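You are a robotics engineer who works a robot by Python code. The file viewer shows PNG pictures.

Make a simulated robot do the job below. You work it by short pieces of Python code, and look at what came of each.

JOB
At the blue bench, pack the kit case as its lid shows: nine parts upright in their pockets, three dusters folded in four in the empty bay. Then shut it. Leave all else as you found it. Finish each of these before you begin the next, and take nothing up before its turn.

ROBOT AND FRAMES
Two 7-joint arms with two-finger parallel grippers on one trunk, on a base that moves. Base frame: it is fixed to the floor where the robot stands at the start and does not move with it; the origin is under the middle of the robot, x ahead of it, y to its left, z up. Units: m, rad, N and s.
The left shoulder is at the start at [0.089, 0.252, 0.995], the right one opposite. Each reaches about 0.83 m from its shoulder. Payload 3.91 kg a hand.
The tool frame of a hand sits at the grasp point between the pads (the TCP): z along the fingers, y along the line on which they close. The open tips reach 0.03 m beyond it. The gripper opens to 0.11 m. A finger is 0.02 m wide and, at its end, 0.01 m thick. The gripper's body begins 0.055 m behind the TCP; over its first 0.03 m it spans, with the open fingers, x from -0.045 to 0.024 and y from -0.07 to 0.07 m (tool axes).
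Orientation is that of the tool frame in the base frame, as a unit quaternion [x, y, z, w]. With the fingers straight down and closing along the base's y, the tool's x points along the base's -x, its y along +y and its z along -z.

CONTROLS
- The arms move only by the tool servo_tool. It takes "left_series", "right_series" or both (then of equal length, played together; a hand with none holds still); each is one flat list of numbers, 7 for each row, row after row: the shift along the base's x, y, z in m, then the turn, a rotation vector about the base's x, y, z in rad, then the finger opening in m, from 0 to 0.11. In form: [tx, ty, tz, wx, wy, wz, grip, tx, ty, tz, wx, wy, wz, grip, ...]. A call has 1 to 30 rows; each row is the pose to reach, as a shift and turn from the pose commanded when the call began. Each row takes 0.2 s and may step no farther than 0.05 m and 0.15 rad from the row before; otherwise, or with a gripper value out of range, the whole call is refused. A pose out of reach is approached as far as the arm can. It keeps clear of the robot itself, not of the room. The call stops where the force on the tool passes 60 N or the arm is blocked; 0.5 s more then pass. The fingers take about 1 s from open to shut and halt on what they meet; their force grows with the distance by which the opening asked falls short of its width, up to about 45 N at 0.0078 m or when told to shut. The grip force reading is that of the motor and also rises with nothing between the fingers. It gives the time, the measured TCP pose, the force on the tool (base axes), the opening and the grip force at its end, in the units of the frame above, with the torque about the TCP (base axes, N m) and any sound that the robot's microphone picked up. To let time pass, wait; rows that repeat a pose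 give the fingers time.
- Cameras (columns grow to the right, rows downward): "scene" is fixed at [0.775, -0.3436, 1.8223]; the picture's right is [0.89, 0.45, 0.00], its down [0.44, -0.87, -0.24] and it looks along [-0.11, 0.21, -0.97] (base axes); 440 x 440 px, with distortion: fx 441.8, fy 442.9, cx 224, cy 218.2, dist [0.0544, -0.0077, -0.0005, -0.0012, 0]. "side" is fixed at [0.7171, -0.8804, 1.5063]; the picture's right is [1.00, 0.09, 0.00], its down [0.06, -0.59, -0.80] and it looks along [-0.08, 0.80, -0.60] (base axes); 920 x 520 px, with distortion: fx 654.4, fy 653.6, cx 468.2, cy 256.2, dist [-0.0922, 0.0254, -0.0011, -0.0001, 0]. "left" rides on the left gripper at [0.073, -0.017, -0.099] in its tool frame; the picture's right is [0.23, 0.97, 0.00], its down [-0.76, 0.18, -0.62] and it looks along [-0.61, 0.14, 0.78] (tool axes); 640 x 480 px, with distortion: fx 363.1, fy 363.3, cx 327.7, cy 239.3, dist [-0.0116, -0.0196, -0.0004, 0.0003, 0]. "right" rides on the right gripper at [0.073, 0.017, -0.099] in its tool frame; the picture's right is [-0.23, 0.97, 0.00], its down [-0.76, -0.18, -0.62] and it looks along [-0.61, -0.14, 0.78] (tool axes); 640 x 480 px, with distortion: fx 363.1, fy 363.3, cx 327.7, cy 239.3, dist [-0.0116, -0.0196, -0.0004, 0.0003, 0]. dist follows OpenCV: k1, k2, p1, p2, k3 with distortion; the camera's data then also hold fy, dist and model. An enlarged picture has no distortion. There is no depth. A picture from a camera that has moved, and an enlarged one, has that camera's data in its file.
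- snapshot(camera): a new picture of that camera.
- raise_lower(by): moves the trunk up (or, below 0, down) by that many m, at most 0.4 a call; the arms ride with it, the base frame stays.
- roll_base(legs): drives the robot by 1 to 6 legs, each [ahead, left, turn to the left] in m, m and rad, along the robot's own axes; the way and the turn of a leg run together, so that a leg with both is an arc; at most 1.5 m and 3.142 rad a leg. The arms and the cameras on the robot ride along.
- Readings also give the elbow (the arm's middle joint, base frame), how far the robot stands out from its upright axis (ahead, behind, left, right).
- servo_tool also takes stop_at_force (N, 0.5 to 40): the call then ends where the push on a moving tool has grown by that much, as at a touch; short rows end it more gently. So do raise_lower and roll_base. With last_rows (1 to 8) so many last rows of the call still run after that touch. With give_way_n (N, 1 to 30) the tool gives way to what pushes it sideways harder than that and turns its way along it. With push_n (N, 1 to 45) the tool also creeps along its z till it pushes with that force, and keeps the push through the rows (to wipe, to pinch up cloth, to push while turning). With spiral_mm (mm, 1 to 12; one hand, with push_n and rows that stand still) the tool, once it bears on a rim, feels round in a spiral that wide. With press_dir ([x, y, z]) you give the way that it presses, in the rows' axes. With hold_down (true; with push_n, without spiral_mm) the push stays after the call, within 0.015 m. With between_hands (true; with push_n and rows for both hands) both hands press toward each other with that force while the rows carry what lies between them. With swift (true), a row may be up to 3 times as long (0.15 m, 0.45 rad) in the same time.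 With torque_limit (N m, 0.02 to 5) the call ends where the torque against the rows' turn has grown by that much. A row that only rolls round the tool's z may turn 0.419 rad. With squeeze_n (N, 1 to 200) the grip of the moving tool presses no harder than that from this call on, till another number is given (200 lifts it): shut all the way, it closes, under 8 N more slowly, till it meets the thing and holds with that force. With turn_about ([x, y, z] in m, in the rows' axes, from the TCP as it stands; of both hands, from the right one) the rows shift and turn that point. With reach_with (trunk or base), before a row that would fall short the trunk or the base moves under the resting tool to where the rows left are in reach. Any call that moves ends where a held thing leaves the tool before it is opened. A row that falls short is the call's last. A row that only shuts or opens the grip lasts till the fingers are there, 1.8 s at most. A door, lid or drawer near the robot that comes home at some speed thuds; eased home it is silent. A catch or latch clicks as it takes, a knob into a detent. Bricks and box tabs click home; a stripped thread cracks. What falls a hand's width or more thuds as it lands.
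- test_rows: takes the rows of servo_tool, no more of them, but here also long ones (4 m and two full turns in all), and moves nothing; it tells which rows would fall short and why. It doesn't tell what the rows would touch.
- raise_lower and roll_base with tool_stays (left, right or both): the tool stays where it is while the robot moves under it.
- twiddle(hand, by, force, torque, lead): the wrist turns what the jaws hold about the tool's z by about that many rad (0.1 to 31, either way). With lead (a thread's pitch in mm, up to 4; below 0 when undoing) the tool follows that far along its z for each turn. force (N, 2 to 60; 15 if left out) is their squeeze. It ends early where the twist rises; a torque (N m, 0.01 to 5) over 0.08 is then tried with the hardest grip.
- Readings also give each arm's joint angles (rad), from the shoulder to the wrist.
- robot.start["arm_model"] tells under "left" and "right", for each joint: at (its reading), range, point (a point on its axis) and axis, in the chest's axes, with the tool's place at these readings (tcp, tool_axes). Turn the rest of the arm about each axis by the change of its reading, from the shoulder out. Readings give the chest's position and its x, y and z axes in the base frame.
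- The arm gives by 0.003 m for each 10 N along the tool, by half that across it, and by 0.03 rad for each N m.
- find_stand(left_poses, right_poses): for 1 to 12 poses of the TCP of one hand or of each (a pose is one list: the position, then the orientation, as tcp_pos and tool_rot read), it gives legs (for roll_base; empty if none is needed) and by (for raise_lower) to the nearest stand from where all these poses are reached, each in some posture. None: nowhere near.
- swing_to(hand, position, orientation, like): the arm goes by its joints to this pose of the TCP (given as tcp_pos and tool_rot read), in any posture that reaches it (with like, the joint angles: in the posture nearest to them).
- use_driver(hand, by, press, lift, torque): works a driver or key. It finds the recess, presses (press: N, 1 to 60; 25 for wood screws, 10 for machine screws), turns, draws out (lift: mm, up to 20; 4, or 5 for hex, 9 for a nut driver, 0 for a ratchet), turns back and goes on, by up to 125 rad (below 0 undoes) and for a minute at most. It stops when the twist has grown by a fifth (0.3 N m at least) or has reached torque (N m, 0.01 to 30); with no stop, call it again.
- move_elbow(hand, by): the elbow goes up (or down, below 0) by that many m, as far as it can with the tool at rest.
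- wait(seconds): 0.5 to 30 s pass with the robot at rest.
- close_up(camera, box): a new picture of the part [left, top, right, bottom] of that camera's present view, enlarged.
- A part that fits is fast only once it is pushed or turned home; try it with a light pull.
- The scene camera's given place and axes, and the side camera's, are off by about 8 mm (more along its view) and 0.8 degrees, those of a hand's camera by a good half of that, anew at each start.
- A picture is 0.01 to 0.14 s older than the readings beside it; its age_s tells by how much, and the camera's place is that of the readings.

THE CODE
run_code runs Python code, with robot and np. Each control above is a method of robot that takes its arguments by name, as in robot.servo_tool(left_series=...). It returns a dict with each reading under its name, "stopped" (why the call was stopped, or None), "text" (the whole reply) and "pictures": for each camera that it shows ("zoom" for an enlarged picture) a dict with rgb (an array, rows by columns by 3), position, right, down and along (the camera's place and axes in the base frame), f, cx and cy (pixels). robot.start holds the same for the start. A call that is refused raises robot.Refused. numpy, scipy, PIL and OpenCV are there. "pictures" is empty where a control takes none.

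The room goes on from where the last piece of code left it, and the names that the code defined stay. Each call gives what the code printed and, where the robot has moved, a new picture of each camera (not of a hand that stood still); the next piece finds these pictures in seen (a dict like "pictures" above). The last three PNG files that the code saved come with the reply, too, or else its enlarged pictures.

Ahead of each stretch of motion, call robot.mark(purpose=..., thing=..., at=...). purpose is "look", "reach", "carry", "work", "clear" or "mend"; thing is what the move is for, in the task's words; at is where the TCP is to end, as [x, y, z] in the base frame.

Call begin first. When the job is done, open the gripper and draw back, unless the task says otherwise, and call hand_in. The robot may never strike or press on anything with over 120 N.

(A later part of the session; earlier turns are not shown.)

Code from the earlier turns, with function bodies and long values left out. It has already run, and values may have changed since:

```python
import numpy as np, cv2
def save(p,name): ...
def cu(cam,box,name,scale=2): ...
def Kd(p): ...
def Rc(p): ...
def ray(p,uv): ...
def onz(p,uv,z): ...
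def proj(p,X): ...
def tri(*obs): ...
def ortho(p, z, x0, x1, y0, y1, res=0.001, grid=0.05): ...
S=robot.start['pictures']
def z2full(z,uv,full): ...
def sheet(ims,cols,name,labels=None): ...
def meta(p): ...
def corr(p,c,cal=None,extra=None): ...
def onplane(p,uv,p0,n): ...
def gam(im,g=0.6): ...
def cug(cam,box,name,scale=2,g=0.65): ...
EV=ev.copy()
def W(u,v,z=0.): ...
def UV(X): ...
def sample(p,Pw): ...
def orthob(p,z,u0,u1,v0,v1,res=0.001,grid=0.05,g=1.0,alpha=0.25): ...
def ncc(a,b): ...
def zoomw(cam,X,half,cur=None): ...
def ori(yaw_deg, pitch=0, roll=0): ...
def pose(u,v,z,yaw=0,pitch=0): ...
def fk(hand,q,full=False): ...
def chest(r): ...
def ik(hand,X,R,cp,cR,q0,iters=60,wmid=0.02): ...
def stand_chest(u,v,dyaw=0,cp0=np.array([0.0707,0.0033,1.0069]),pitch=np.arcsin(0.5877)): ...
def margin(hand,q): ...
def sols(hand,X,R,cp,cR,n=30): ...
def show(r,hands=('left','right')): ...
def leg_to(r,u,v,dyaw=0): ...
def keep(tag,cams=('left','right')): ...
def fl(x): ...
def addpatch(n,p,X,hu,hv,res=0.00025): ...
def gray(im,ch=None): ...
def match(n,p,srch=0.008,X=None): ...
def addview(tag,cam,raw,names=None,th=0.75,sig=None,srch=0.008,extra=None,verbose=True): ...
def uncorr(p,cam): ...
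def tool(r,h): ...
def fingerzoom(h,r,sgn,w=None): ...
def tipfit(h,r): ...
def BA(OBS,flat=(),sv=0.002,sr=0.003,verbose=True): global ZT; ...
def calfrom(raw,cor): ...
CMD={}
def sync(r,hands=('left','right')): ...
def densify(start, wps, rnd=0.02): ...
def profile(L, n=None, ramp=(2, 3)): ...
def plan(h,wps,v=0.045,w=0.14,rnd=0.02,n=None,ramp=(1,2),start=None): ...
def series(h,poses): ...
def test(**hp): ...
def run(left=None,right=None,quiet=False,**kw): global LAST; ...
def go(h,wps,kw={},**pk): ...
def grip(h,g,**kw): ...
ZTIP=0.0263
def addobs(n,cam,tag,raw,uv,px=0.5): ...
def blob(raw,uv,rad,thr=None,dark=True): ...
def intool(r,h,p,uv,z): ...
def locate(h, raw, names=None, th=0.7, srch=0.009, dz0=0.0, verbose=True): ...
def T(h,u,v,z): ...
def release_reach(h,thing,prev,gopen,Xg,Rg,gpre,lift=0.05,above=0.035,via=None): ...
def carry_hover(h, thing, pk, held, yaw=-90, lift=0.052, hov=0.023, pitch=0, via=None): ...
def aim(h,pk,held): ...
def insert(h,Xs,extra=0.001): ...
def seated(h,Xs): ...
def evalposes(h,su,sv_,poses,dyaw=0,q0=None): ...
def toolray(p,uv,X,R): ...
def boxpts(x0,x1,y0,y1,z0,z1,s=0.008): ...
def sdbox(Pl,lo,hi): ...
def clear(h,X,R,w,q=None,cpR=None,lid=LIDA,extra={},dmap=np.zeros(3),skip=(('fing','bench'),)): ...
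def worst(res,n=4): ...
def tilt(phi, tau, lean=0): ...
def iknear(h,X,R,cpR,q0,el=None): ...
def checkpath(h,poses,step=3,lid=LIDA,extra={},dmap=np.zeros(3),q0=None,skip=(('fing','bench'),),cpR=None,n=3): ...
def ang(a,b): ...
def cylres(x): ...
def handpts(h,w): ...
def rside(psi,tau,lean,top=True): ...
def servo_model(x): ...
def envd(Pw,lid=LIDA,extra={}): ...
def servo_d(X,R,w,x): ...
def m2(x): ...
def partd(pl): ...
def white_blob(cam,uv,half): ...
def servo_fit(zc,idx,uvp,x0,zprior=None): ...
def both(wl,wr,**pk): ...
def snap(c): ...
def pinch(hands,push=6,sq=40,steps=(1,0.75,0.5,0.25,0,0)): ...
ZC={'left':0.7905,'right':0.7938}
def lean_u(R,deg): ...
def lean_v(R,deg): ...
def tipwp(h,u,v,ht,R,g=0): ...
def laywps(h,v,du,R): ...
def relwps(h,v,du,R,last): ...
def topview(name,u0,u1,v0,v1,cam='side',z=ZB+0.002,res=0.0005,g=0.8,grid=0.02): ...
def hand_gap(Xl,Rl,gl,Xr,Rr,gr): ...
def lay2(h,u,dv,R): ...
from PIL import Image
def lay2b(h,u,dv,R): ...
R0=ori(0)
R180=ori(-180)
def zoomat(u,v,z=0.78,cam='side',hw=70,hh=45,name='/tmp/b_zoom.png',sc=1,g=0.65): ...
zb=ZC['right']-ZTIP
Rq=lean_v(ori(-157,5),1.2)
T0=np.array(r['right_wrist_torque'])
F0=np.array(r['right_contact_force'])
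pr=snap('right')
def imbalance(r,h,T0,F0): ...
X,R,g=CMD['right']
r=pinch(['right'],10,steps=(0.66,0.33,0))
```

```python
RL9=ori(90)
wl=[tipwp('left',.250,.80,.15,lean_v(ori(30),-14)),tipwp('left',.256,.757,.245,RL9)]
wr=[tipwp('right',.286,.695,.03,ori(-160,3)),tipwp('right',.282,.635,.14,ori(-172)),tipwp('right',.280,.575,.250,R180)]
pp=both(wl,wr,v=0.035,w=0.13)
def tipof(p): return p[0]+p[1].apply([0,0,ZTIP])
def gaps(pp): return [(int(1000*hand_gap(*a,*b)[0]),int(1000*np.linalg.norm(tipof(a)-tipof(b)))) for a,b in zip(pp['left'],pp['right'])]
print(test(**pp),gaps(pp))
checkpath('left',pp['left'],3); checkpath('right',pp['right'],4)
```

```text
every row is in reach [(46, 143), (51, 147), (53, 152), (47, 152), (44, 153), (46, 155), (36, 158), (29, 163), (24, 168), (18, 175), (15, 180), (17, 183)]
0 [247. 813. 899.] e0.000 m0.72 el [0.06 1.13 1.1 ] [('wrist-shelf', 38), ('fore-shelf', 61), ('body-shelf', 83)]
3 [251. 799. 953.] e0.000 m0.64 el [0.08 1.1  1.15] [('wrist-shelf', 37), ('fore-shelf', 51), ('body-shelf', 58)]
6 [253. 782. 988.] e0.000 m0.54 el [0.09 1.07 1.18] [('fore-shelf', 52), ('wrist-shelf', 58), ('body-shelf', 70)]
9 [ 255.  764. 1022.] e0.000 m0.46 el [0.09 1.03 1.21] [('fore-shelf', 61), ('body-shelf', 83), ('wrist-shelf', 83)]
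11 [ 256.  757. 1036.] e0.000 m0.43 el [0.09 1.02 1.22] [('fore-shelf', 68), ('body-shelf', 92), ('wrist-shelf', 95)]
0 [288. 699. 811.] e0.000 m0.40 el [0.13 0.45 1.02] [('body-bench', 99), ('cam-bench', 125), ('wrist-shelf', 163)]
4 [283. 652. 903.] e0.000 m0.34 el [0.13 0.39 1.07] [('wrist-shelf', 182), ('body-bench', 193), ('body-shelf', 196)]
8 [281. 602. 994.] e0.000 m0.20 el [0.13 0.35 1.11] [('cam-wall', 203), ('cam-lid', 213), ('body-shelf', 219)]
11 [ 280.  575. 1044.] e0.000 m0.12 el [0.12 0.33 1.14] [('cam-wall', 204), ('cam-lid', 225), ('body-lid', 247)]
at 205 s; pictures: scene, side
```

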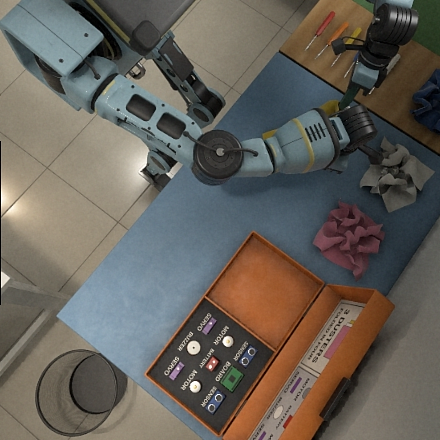

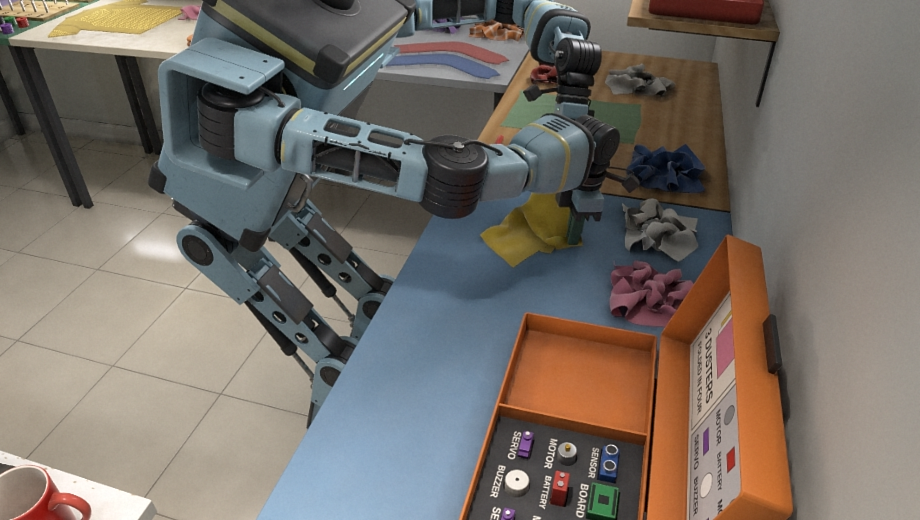

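```python
RRl=lean_v(R180,8)
wr=[tipwp('right',.286,.695,.03,ori(-160,3)),tipwp('right',.282,.633,.14,lean_v(ori(-172),5)),tipwp('right',.280,.572,.250,RRl)]
pp=both(wl,wr,v=0.035,w=0.13)
t=test(**pp); print(t,gaps(pp)); assert 'every row' in t
checkpath('right',pp['right'],6)
robot.mark(purpose='mend',thing='yellow duster',at=fl(pp['right'][-1][0]))
r=run(**pp)
zs=zoomat(.25,.66,z=.9,hw=110,hh=85)
```

```text
every row is in reach [(46, 143), (53, 147), (56, 153), (51, 153), (51, 154), (54, 157), (45, 160), (40, 165), (35, 171), (34, 177), (36, 183), (37, 186)]
0 [288. 699. 811.] e0.000 m0.40 el [0.13 0.45 1.02] [('body-bench', 99), ('cam-bench', 125), ('wrist-shelf', 163)]
6 [282. 623. 948.] e0.000 m0.33 el [0.13 0.34 1.08] [('cam-wall', 202), ('cam-lid', 205), ('fing-case', 213)]
11 [ 280.  568. 1044.] e0.000 m0.20 el [0.11 0.31 1.12] [('cam-wall', 204), ('cam-lid', 212), ('body-lid', 239)]
t=207.9 stopped=None
  left uvz [ 255.3  755.8 1033.6] ypr [90.3  0.  -0.3] w 0.0018 gf 45.0 F [-0.3, -4.3, -0.3] q [ 2.54  0.39 -1.78  1.54 -1.17  1.55 -0.46] el [0.09 1.02 1.22]
  right uvz [ 279.6  567.8 1039.6] ypr [-179.8    0.    -8.1] w 0.0021 gf 37.2 F [-0.2, 4.2, -0.5] q [ 2.2   0.44 -1.29  1.48 -1.44  1.78  1.07] el [0.11 0.3  1.13]
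   > left joints allow a turn about the tool's z of: [2.618, -3.665] | right joints allow a turn about the tool's z of: [1.92, -4.014]
at 209 s; pictures: scene, right, left, side, b_zoom.png
```

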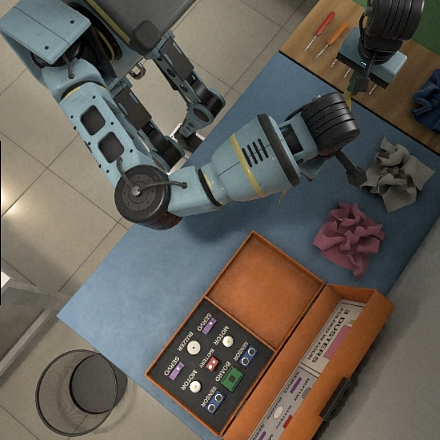

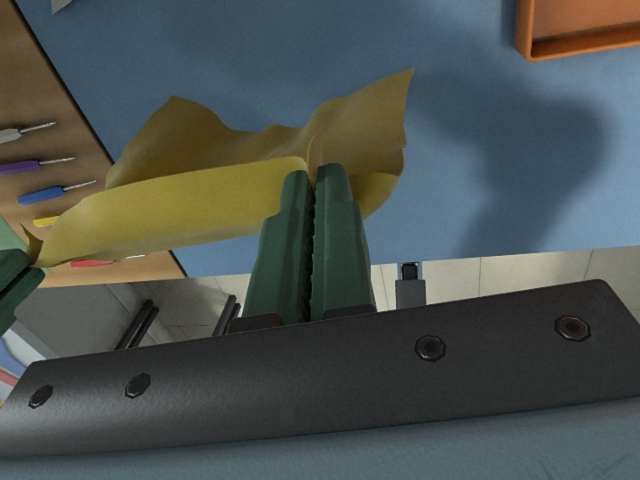

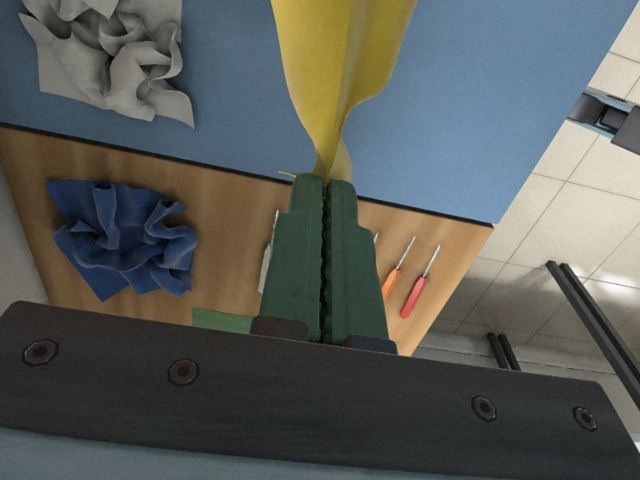

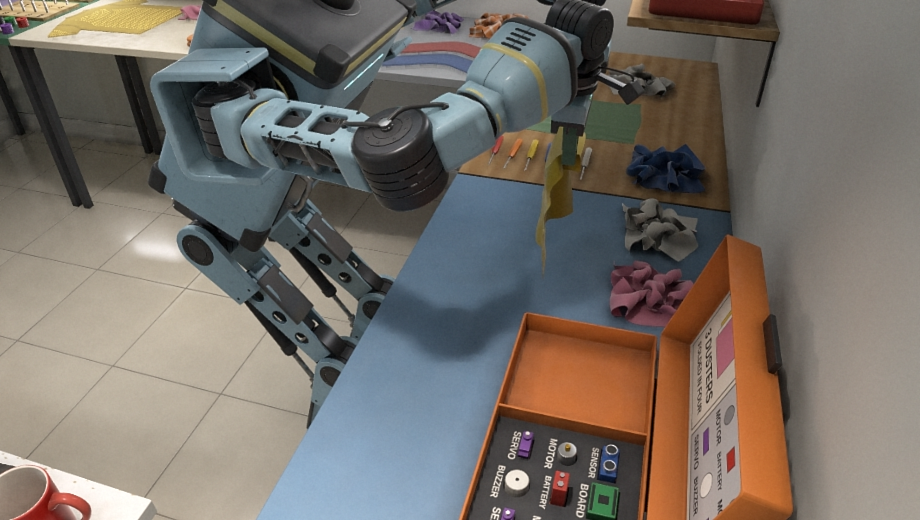

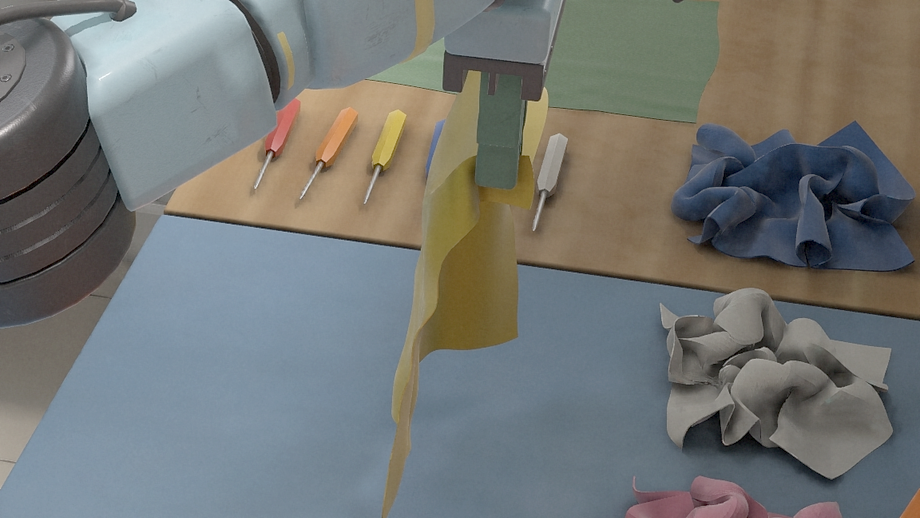

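```python
pr=snap('right'); zr=corr(cug('right',[80,30,440,300],'/tmp/r_zoom.png',1.5,0.6),'right')
zs=zoomat(.245,.65,z=.83,hw=60,hh=50)
pl_=snap('left'); zl=corr(cug('left',[220,0,460,200],'/tmp/l_zoom.png',1.3,0.6),'left')
```

```text
at 210 s; pictures: r_zoom.png, b_zoom.png, l_zoom.png
```

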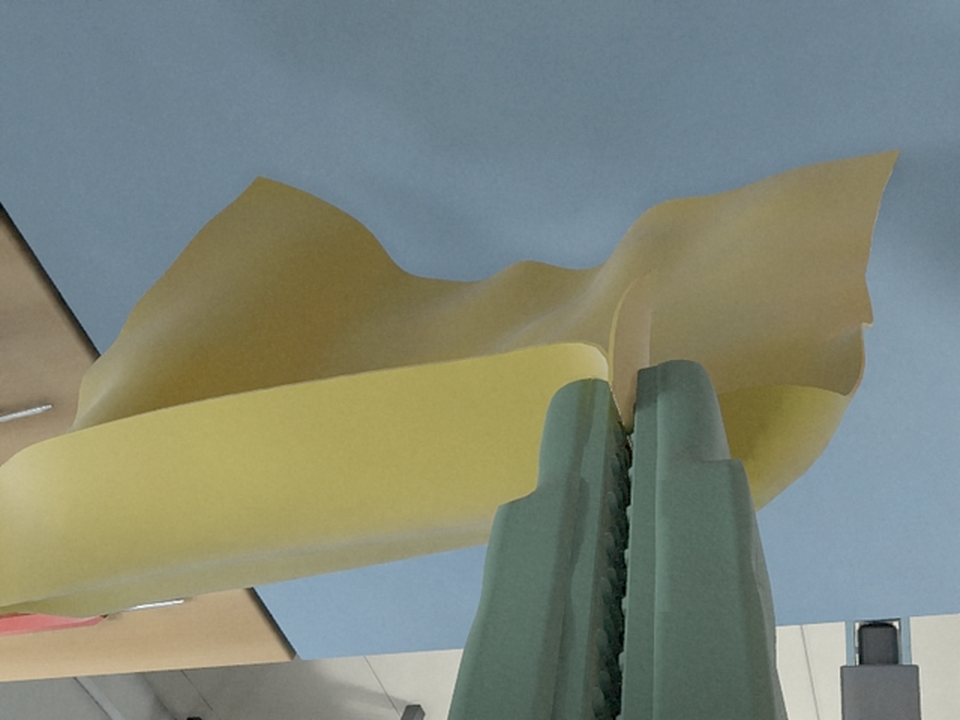

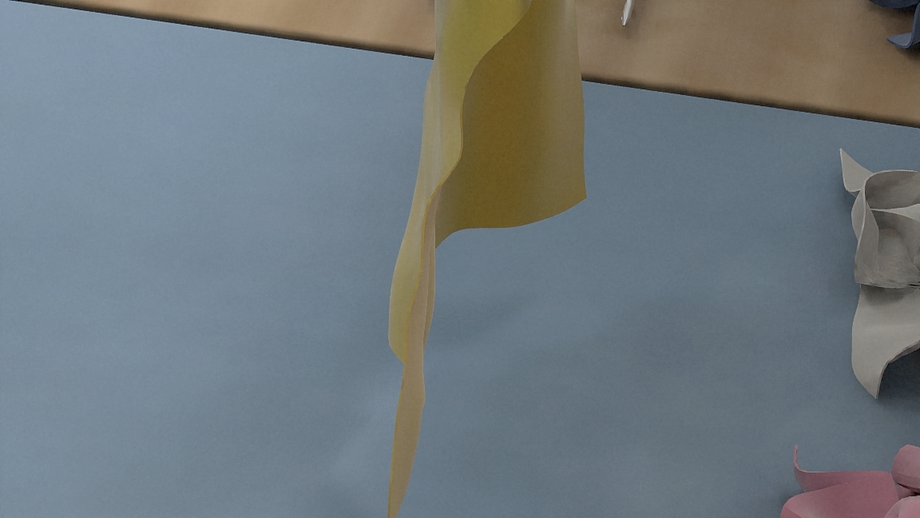

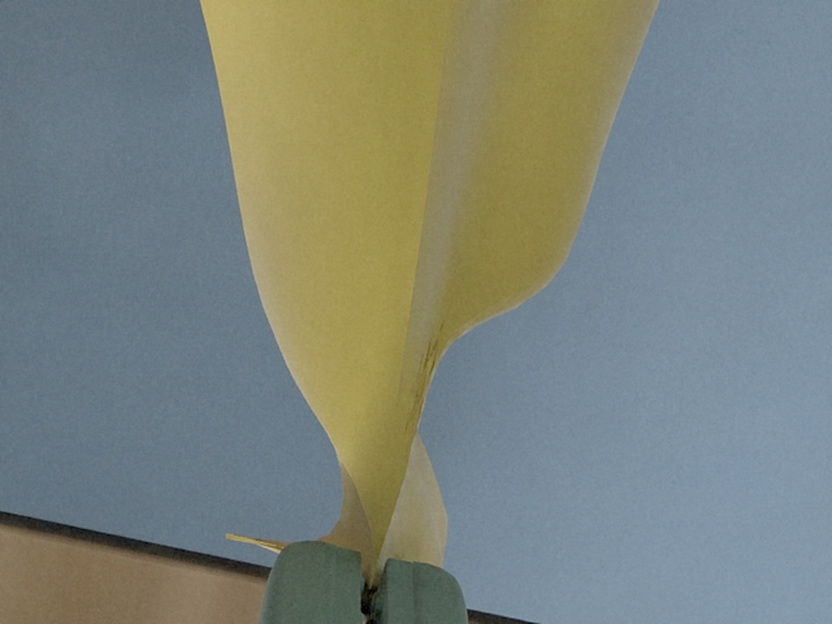

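```python
X,e=tri((zr,(260/1.5,177/1.5)),(zs,(586,198))); print('LB',np.round(UV(X)*1000),e)
zs2=zoomat(.245,.55,z=.79,hw=30,hh=22)
Image.fromarray(gam(zs2['rgb'],.65)).save('/tmp/b_zoom.png')
im=zs2['rgb'].astype(int); m=(im[...,0]>im[...,2]+15)&(im[...,1]>im[...,2]+8)
ys,xs=np.nonzero(m); k=ys.argmax(); print(xs[k],ys[k])
X,e=tri((zr,(899/1.5,150/1.5)),(zs2,(xs[k],ys[k]))); print('RB',np.round(UV(X)*1000),e)
```

```text
LB [277. 762. 790.] [0.0002, 0.0002]
434 307
RB [245. 527. 799.] [0.0004, 0.0004]
at 210 s; pictures: b_zoom.png
```

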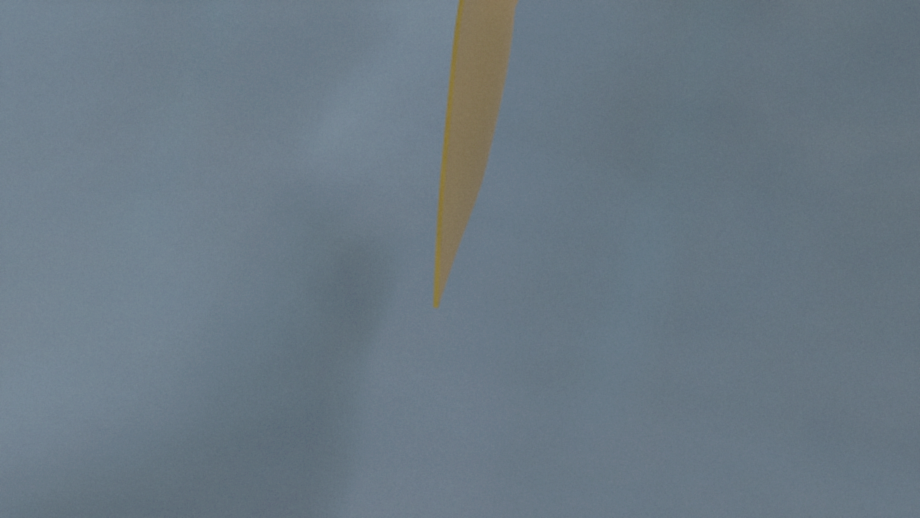

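```python
def pairwps(pts,vl=.757,vr=.574,du=.024,dh=-.002,RLh=None,RRh=None):
    RLh=RLh or RL9; RRh=RRh or RRl
    return [tipwp('left',u,vl,h,RLh) for u,h in pts],[tipwp('right',u+du,vr,h+dh,RRh) for u,h in pts]
wl,wr=pairwps([(.258,.226),(.247,.212),(.088,.072)])
pp=both(wl,wr,v=0.028)
t=test(**pp); print(t,gaps(pp)); assert 'every row' in t
checkpath('left',pp['left'],4); checkpath('right',pp['right'],4)
robot.mark(purpose='work',thing='yellow duster',at=fl(pp['right'][-1][0]))
r=run(**pp)
S['side']=robot.snapshot(camera='side')['pictures']['side']
zz,im=topview('/tmp/t.png',.05,.33,.48,.82,'side',res=0.0004)
```

```text
every row is in reach [(36, 185), (35, 185), (35, 185), (35, 185), (35, 184), (36, 184), (36, 184), (36, 184), (36, 184), (36, 184), (36, 184)]
0 [ 255.  757. 1019.] e0.000 m0.45 el [0.09 1.02 1.21] [('fore-shelf', 65), ('body-shelf', 92), ('wrist-shelf', 93)]
4 [186. 757. 948.] e0.000 m0.50 el [0.09 1.05 1.19] [('fore-shelf', 111), ('elbow-shelf', 135), ('wrist-shelf', 136)]
8 [111. 757. 882.] e0.000 m0.34 el [0.1  1.05 1.17] [('fore-shelf', 160), ('elbow-shelf', 162), ('upper-shelf', 172)]
10 [ 88. 757. 863.] e0.000 m0.27 el [0.1  1.05 1.16] [('body-bench', 153), ('elbow-shelf', 163), ('upper-shelf', 168)]
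0 [ 281.  570. 1027.] e0.000 m0.25 el [0.11 0.3  1.12] [('cam-lid', 201), ('cam-wall', 204), ('body-lid', 233)]
4 [212. 570. 952.] e0.000 m0.37 el [0.1  0.26 1.08] [('fing-case', 178), ('body-case', 211), ('cam-lid', 225)]
8 [135. 570. 884.] e0.000 m0.37 el [0.08 0.24 1.04] [('body-bench', 166), ('fing-case', 172), ('body-case', 172)]
10 [112. 570. 864.] e0.000 m0.29 el [0.08 0.24 1.03] [('body-bench', 146), ('body-case', 172), ('cam-case', 175)]
t=213.0 stopped=None
  left uvz [ 88.2 756.4 860.8] ypr [90.3 -0.2 -0.4] w 0.0018 gf 45.8 F [-0.3, -3.4, -0.3] q [ 2.37  0.46 -1.98  2.24 -1.56  1.2   0.17] el [0.1  1.04 1.16]
  right uvz [112.  569.2 859.1] ypr [179.9   0.2  -8.2] w 0.0021 gf 36.4 F [0.0, 3.1, -0.1] q [ 1.86  0.66 -1.46  2.22 -1.74  1.52  1.54] el [0.07 0.24 1.03]
   > left joints allow a turn about the tool's z of: [3.142, -2.793] | right joints allow a turn about the tool's z of: [1.396, -4.538]
at 213 s; pictures: scene, right, left, side, t.png
```

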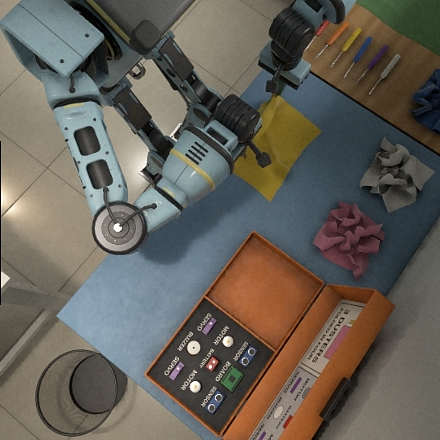

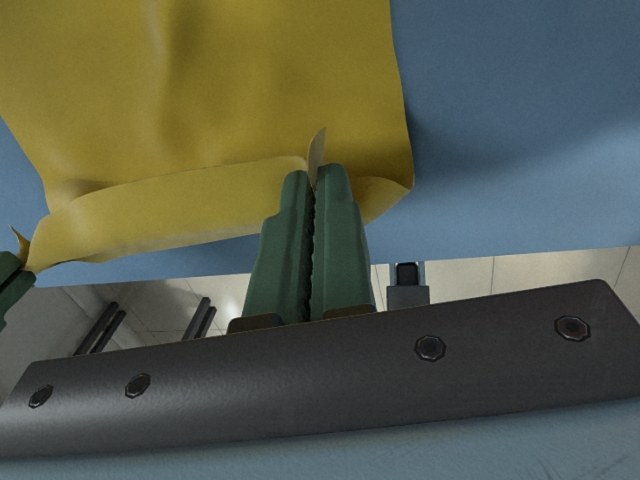

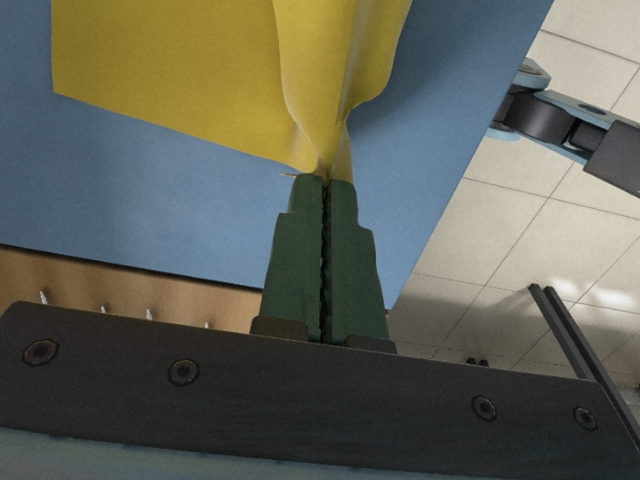

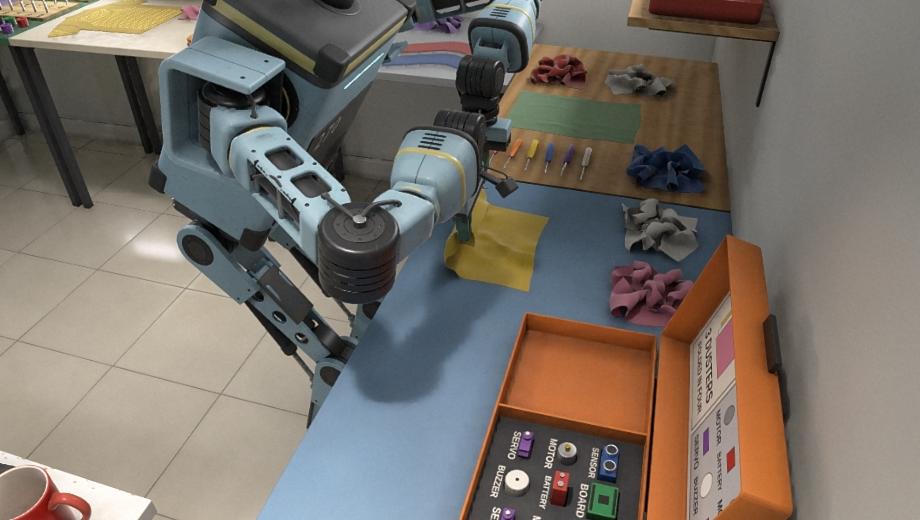

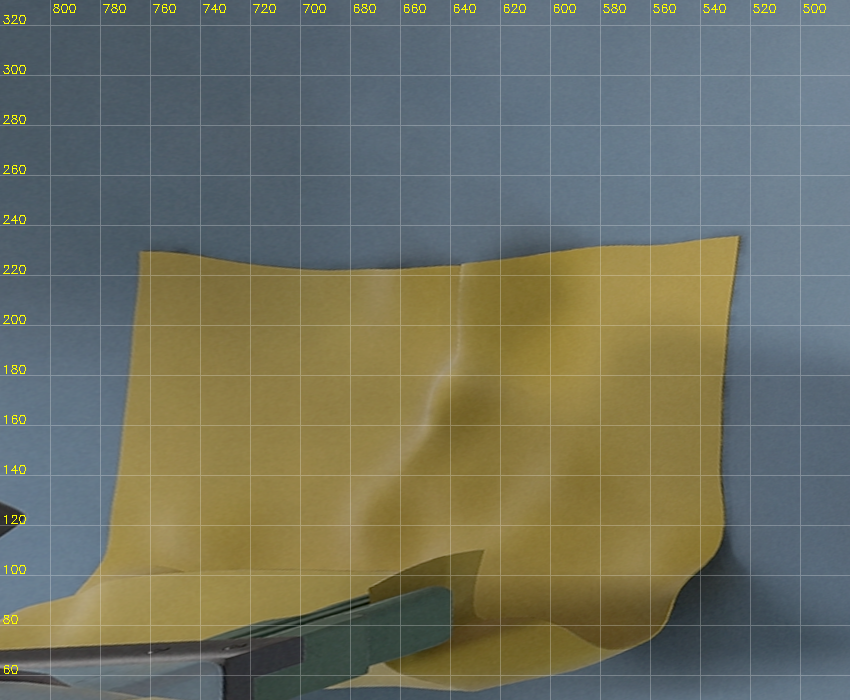

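```python
S['scene']=robot.snapshot(camera='scene')['pictures']['scene']
zz2,im=topview('/tmp/t2.png',.05,.33,.48,.82,'scene',res=0.0004)
zs=zoomat(.17,.65,hw=60,hh=48)
```

```text
at 213 s; pictures: t2.png, b_zoom.png
```

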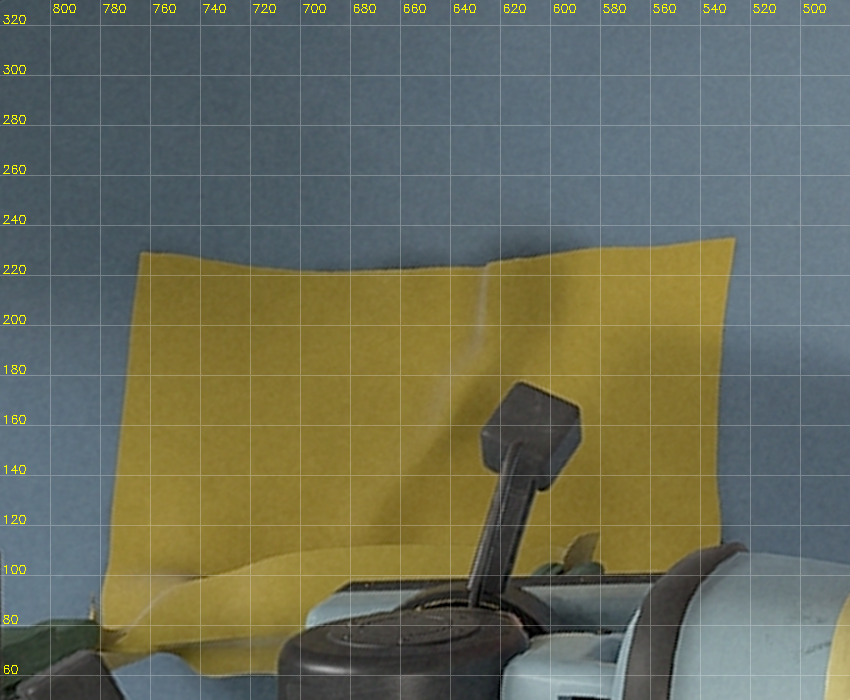

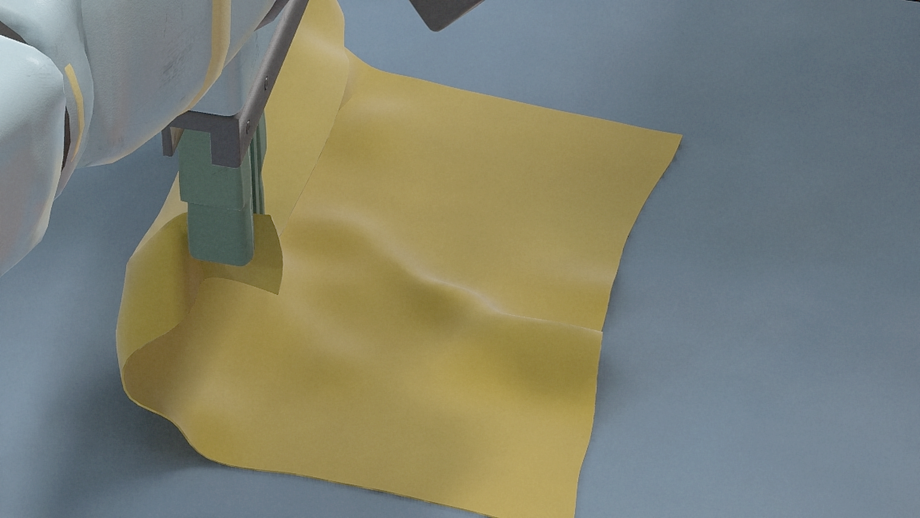

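```python
wl=[tipwp('left',.122,.757,.067,RL9),tipwp('left',.153,.757,.043,RL9),tipwp('left',.172,.757,.013,RL9)]
wr=[tipwp('right',.148,.574,.065,RRl),tipwp('right',.181,.574,.042,lean_v(R180,6)),tipwp('right',.201,.574,.013,lean_v(R180,4))]
pp=both(wl,wr,v=0.022)
t=test(**pp); print(t,gaps(pp)); assert 'every row' in t
robot.mark(purpose='work',thing='yellow duster',at=fl(pp['right'][-1][0]))
r=run(**pp)
S['side']=robot.snapshot(camera='side')['pictures']['side']
zz,im=topview('/tmp/t.png',.05,.33,.48,.82,'side',res=0.0004)
pr=snap('right'); Image.fromarray(orthob(pr,zb+.002,.12,.28,.50,.80,0.0003,0.02,0.7)).save('/tmp/tr.png')
pl_=snap('left'); Image.fromarray(orthob(pl_,ZC['left']-ZTIP+.002,.07,.28,.60,.82,0.0003,0.02,0.7)).save('/tmp/tl.png')
```

```text
every row is in reach [(36, 184), (36, 184), (34, 184), (32, 184), (30, 185), (28, 185), (27, 185)]
t=214.9 stopped=None
  left uvz [171.7 756.4 801.7] ypr [90.1 -0.2 -0.4] w 0.0018 gf 45.0 F [-0.2, -4.1, 0.0] q [ 2.25  0.42 -2.04  1.92 -1.59  1.14 -0.09] el [0.11 1.03 1.12]
  right uvz [200.3 572.4 802.8] ypr [179.7   0.2  -4.1] w 0.0021 gf 37.0 F [-0.1, 3.6, 0.3] q [ 1.83  0.54 -1.53  1.84 -1.8   1.47  1.3 ] el [0.09 0.27 1.01]
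   > left joints allow a turn about the tool's z of: [2.793, -2.967] | right joints allow a turn about the tool's z of: [1.745, -4.189]
at 215 s; pictures: scene, right, left, side, t.png, tr.png, tl.png
```

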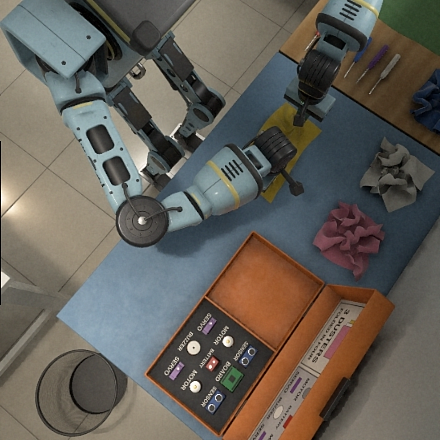

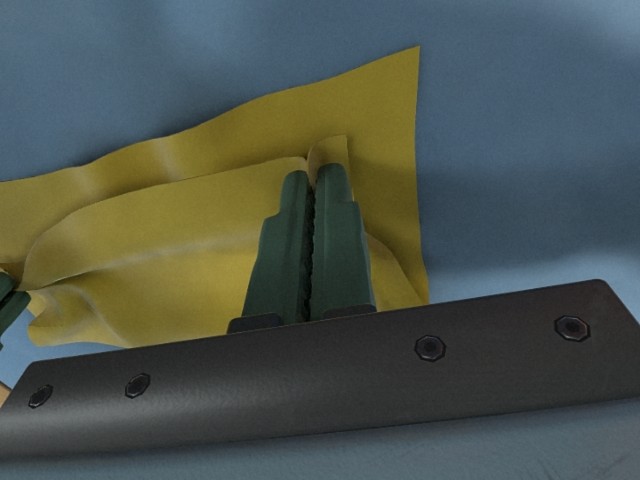

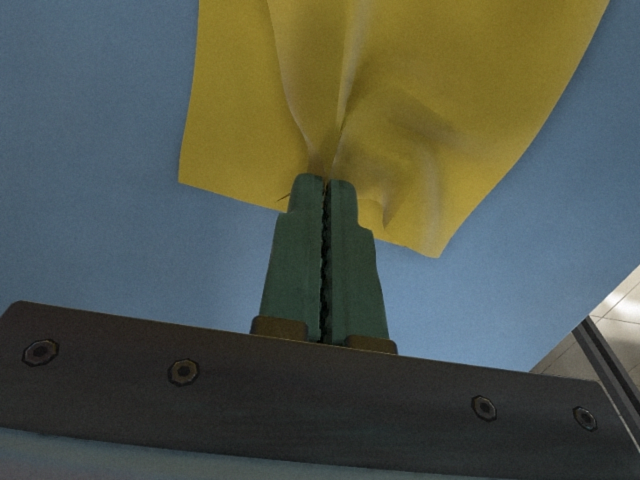

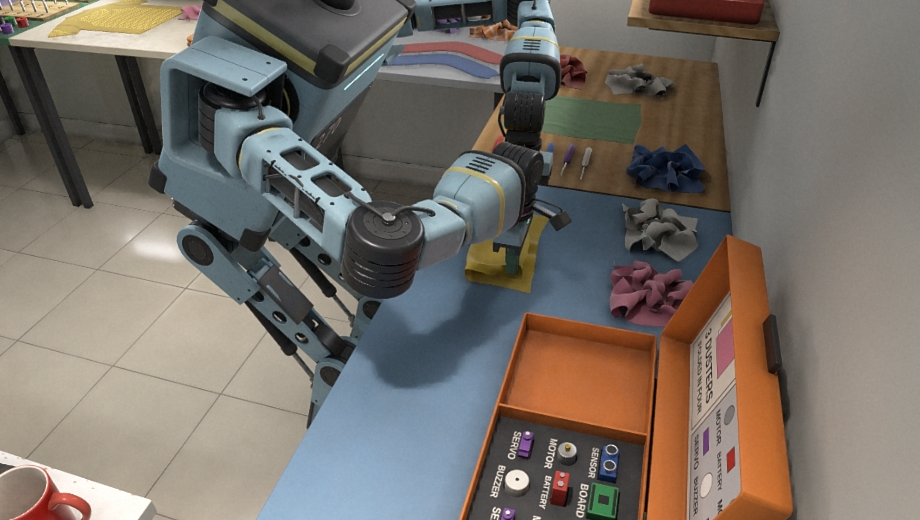

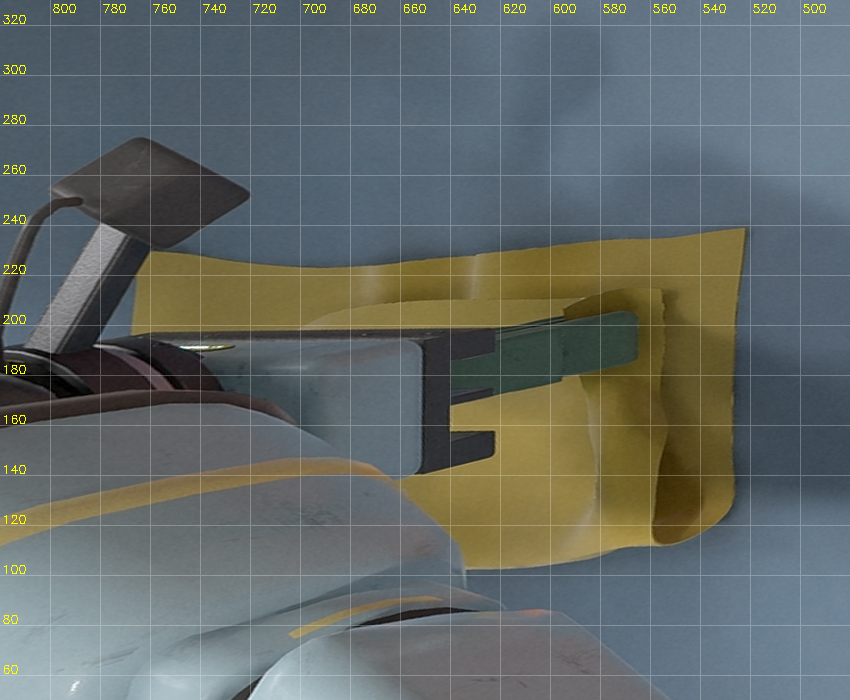

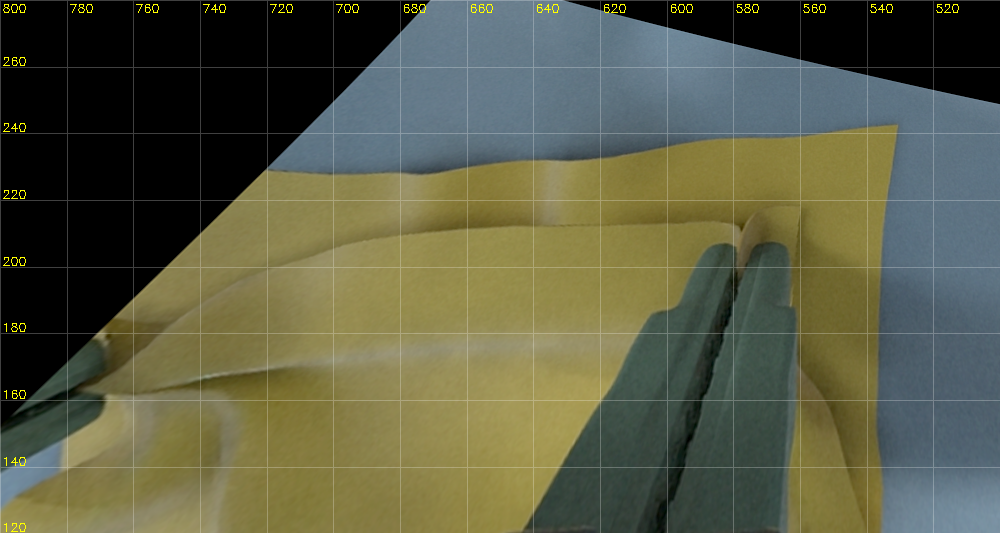

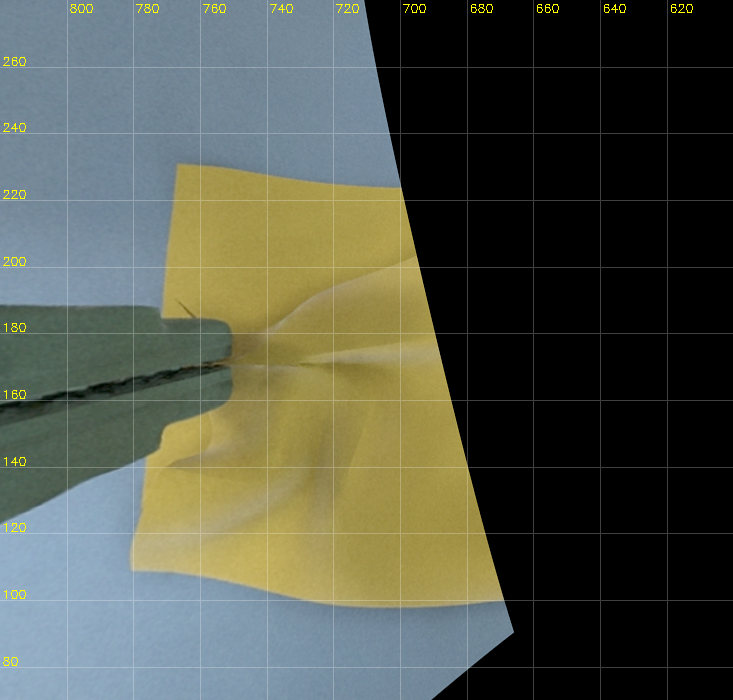

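```python
RRv=lean_v(R180,3)
a_l=[tipwp('left',.175,.7565,.008,RL9),tipwp('left',.176,.756,.005,RL9)]
a_r=[tipwp('right',.204,.5745,.008,RRv),tipwp('right',.205,.575,.005,RRv)]
for f in(0.35,0.7,1.0):
    a_l.append(tipwp('left',.176+.015*f,.756,.005,RL9,.030*f)); a_r.append(tipwp('right',.205,.575-.017*f,.005,RRv,.034*f))
RL=lean_u(R0,9); RR=lean_u(lean_v(R180,0.8),-15)
wl=[tipwp('left',.191,.756,.04,RL9,.032),tipwp('left',.135,.735,.055,lean_u(ori(25),6),.04),tipwp('left',.1255,.654,.040,RL,.042)]
wr=[tipwp('right',.205,.558,.04,RRv,.036),tipwp('right',.215,.56,.055,lean_u(R180,-9),.04),tipwp('right',.221,.653,.040,RR,.042)]
n=13
b_l=plan('left',wl,start=list(a_l[-1]),n=n); b_r=plan('right',wr,start=list(a_r[-1]),n=n)
# right hand waits a little for the left to turn
b_r=plan('right',wr[:2],start=list(a_r[-1]),n=7)+plan('right',wr[2:],start=list(wr[1]),n=7); b_l=b_l+[b_l[-1]]
pp=dict(left=[list(x) for x in a_l]+b_l,right=[list(x) for x in a_r]+b_r)
t=test(**pp); print(t,gaps(pp))
for h in pp:
    print(h,[round(float((b[1]*a[1].inv()).magnitude()),2) for a,b in zip(pp[h],pp[h][1:])])
checkpath('left',pp['left'],6); checkpath('right',pp['right'],6)
```

```text
every row is in reach [(24, 184), (23, 183), (29, 188), (34, 193), (40, 198), (43, 199), (37, 196), (32, 194), (39, 193), (64, 192), (69, 192), (73, 192), (72, 182), (58, 167), (50, 138), (42, 111), (34, 98), (39, 95), (39, 95)]
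left [0.0, 0.0, 0.0, 0.0, 0.0, 0.14, 0.14, 0.14, 0.14, 0.14, 0.14, 0.14, 0.14, 0.14, 0.14, 0.11, 0.06, 0.0]
right [0.0, 0.0, 0.0, 0.0, 0.0, 0.0, 0.02, 0.04, 0.04, 0.04, 0.02, 0.01, 0.02, 0.02, 0.02, 0.02, 0.01, 0.01]
0 [175. 757. 798.] e0.000 m0.52 el [0.12 1.03 1.12] [('body-bench', 89), ('cam-bench', 119), ('fore-shelf', 129)]
6 [184. 753. 832.] e0.000 m0.56 el [0.11 1.03 1.14] [('fore-shelf', 118), ('body-bench', 122), ('elbow-shelf', 126)]
12 [140. 738. 843.] e0.000 m0.43 el [0.11 1.02 1.15] [('body-bench', 129), ('fore-shelf', 148), ('elbow-shelf', 148)]
18 [121. 654. 830.] e0.000 m0.52 el [0.13 0.93 1.15] [('body-bench', 116), ('elbow-shelf', 135), ('cam-bench', 135)]
0 [204. 573. 802.] e0.000 m0.53 el [0.09 0.28 1.01] [('body-bench', 89), ('body-case', 97), ('cam-bench', 120)]
6 [205. 557. 823.] e0.000 m0.50 el [0.09 0.26 1.02] [('fing-case', 96), ('body-case', 98), ('body-bench', 110)]
12 [220. 571. 847.] e0.000 m0.36 el [0.11 0.3  1.04] [('fing-case', 108), ('body-case', 124), ('body-bench', 132)]
18 [228. 653. 833.] e0.000 m0.35 el [0.13 0.38 1.02] [('body-bench', 114), ('cam-bench', 127), ('fore-case', 171)]
at 215 s; pictures: scene, side
```

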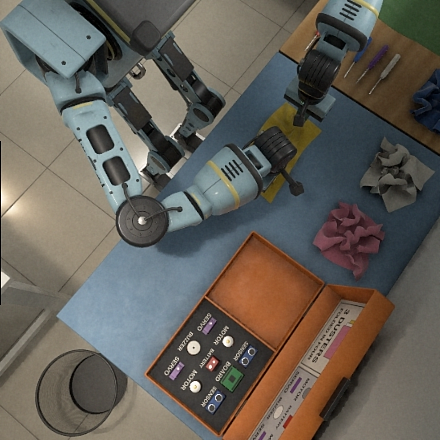

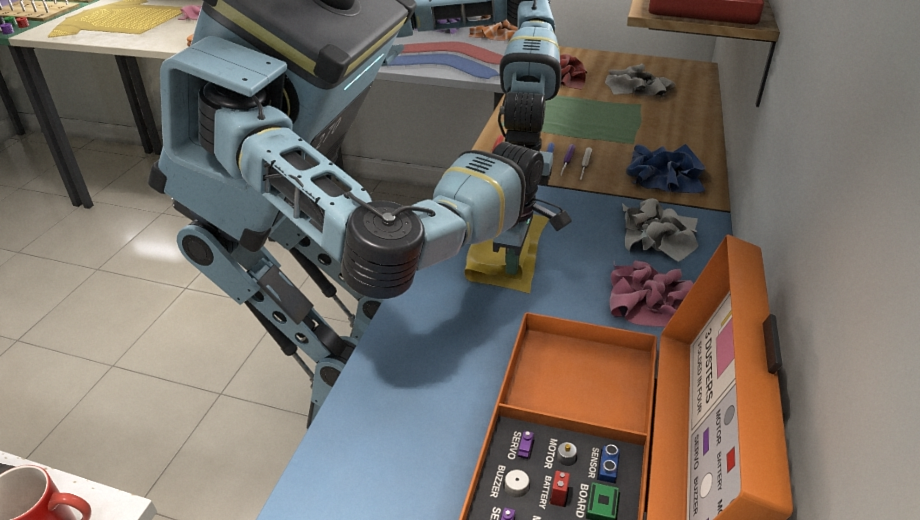

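```python
robot.mark(purpose='work',thing='yellow duster',at=fl(pp['right'][1][0]))
r=run(left=pp['left'][:2]+[[pp['left'][1][0],pp['left'][1][1],.012]],right=pp['right'][:2]+[[pp['right'][1][0],pp['right'][1][1],.012]],quiet=True)
robot.mark(purpose='reach',thing='yellow duster',at=fl(pp['right'][-1][0]))
pp['left'][2][2]=.016; pp['right'][2][2]=.018
r=run(left=pp['left'][2:],right=pp['right'][2:])
def views():
    global pr,pl_
    S['side']=robot.snapshot(camera='side')['pictures']['side']
    zz,im=topview('/tmp/t.png',.05,.33,.48,.82,'side',res=0.0004)
    pr=snap('right'); Image.fromarray(orthob(pr,zb+.002,.12,.28,.50,.80,0.0003,0.02,0.7)).save('/tmp/tr.png')
    pl_=snap('left'); Image.fromarray(orthob(pl_,ZC['left']-ZTIP+.002,.07,.23,.50,.80,0.0003,0.02,0.7)).save('/tmp/tl.png')
views()
```

```text
t=219.5 stopped=None
  left uvz [120.4 654.6 827.8] ypr [ 0.   9.1 -0.2] w 0.0416 gf 0.1 F [-0.2, -0.2, -0.1] q [ 2.31  0.12 -1.99  1.98 -1.7   1.18 -1.25] el [0.13 0.93 1.15]
  right uvz [227.2 652.3 827.5] ypr [-179.8   14.8   -0.7] w 0.0427 gf 0.1 F [-0.4, -0.1, -0.4] q [ 1.88  0.2  -1.48  1.36 -1.55  1.66  1.16] el [0.12 0.38 1.02]
   > left joints allow a turn about the tool's z of: [1.745, -4.363] | right joints allow a turn about the tool's z of: [1.745, -4.014]
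at 220 s; pictures: scene, right, left, side, t.png, tr.png, tl.png
```

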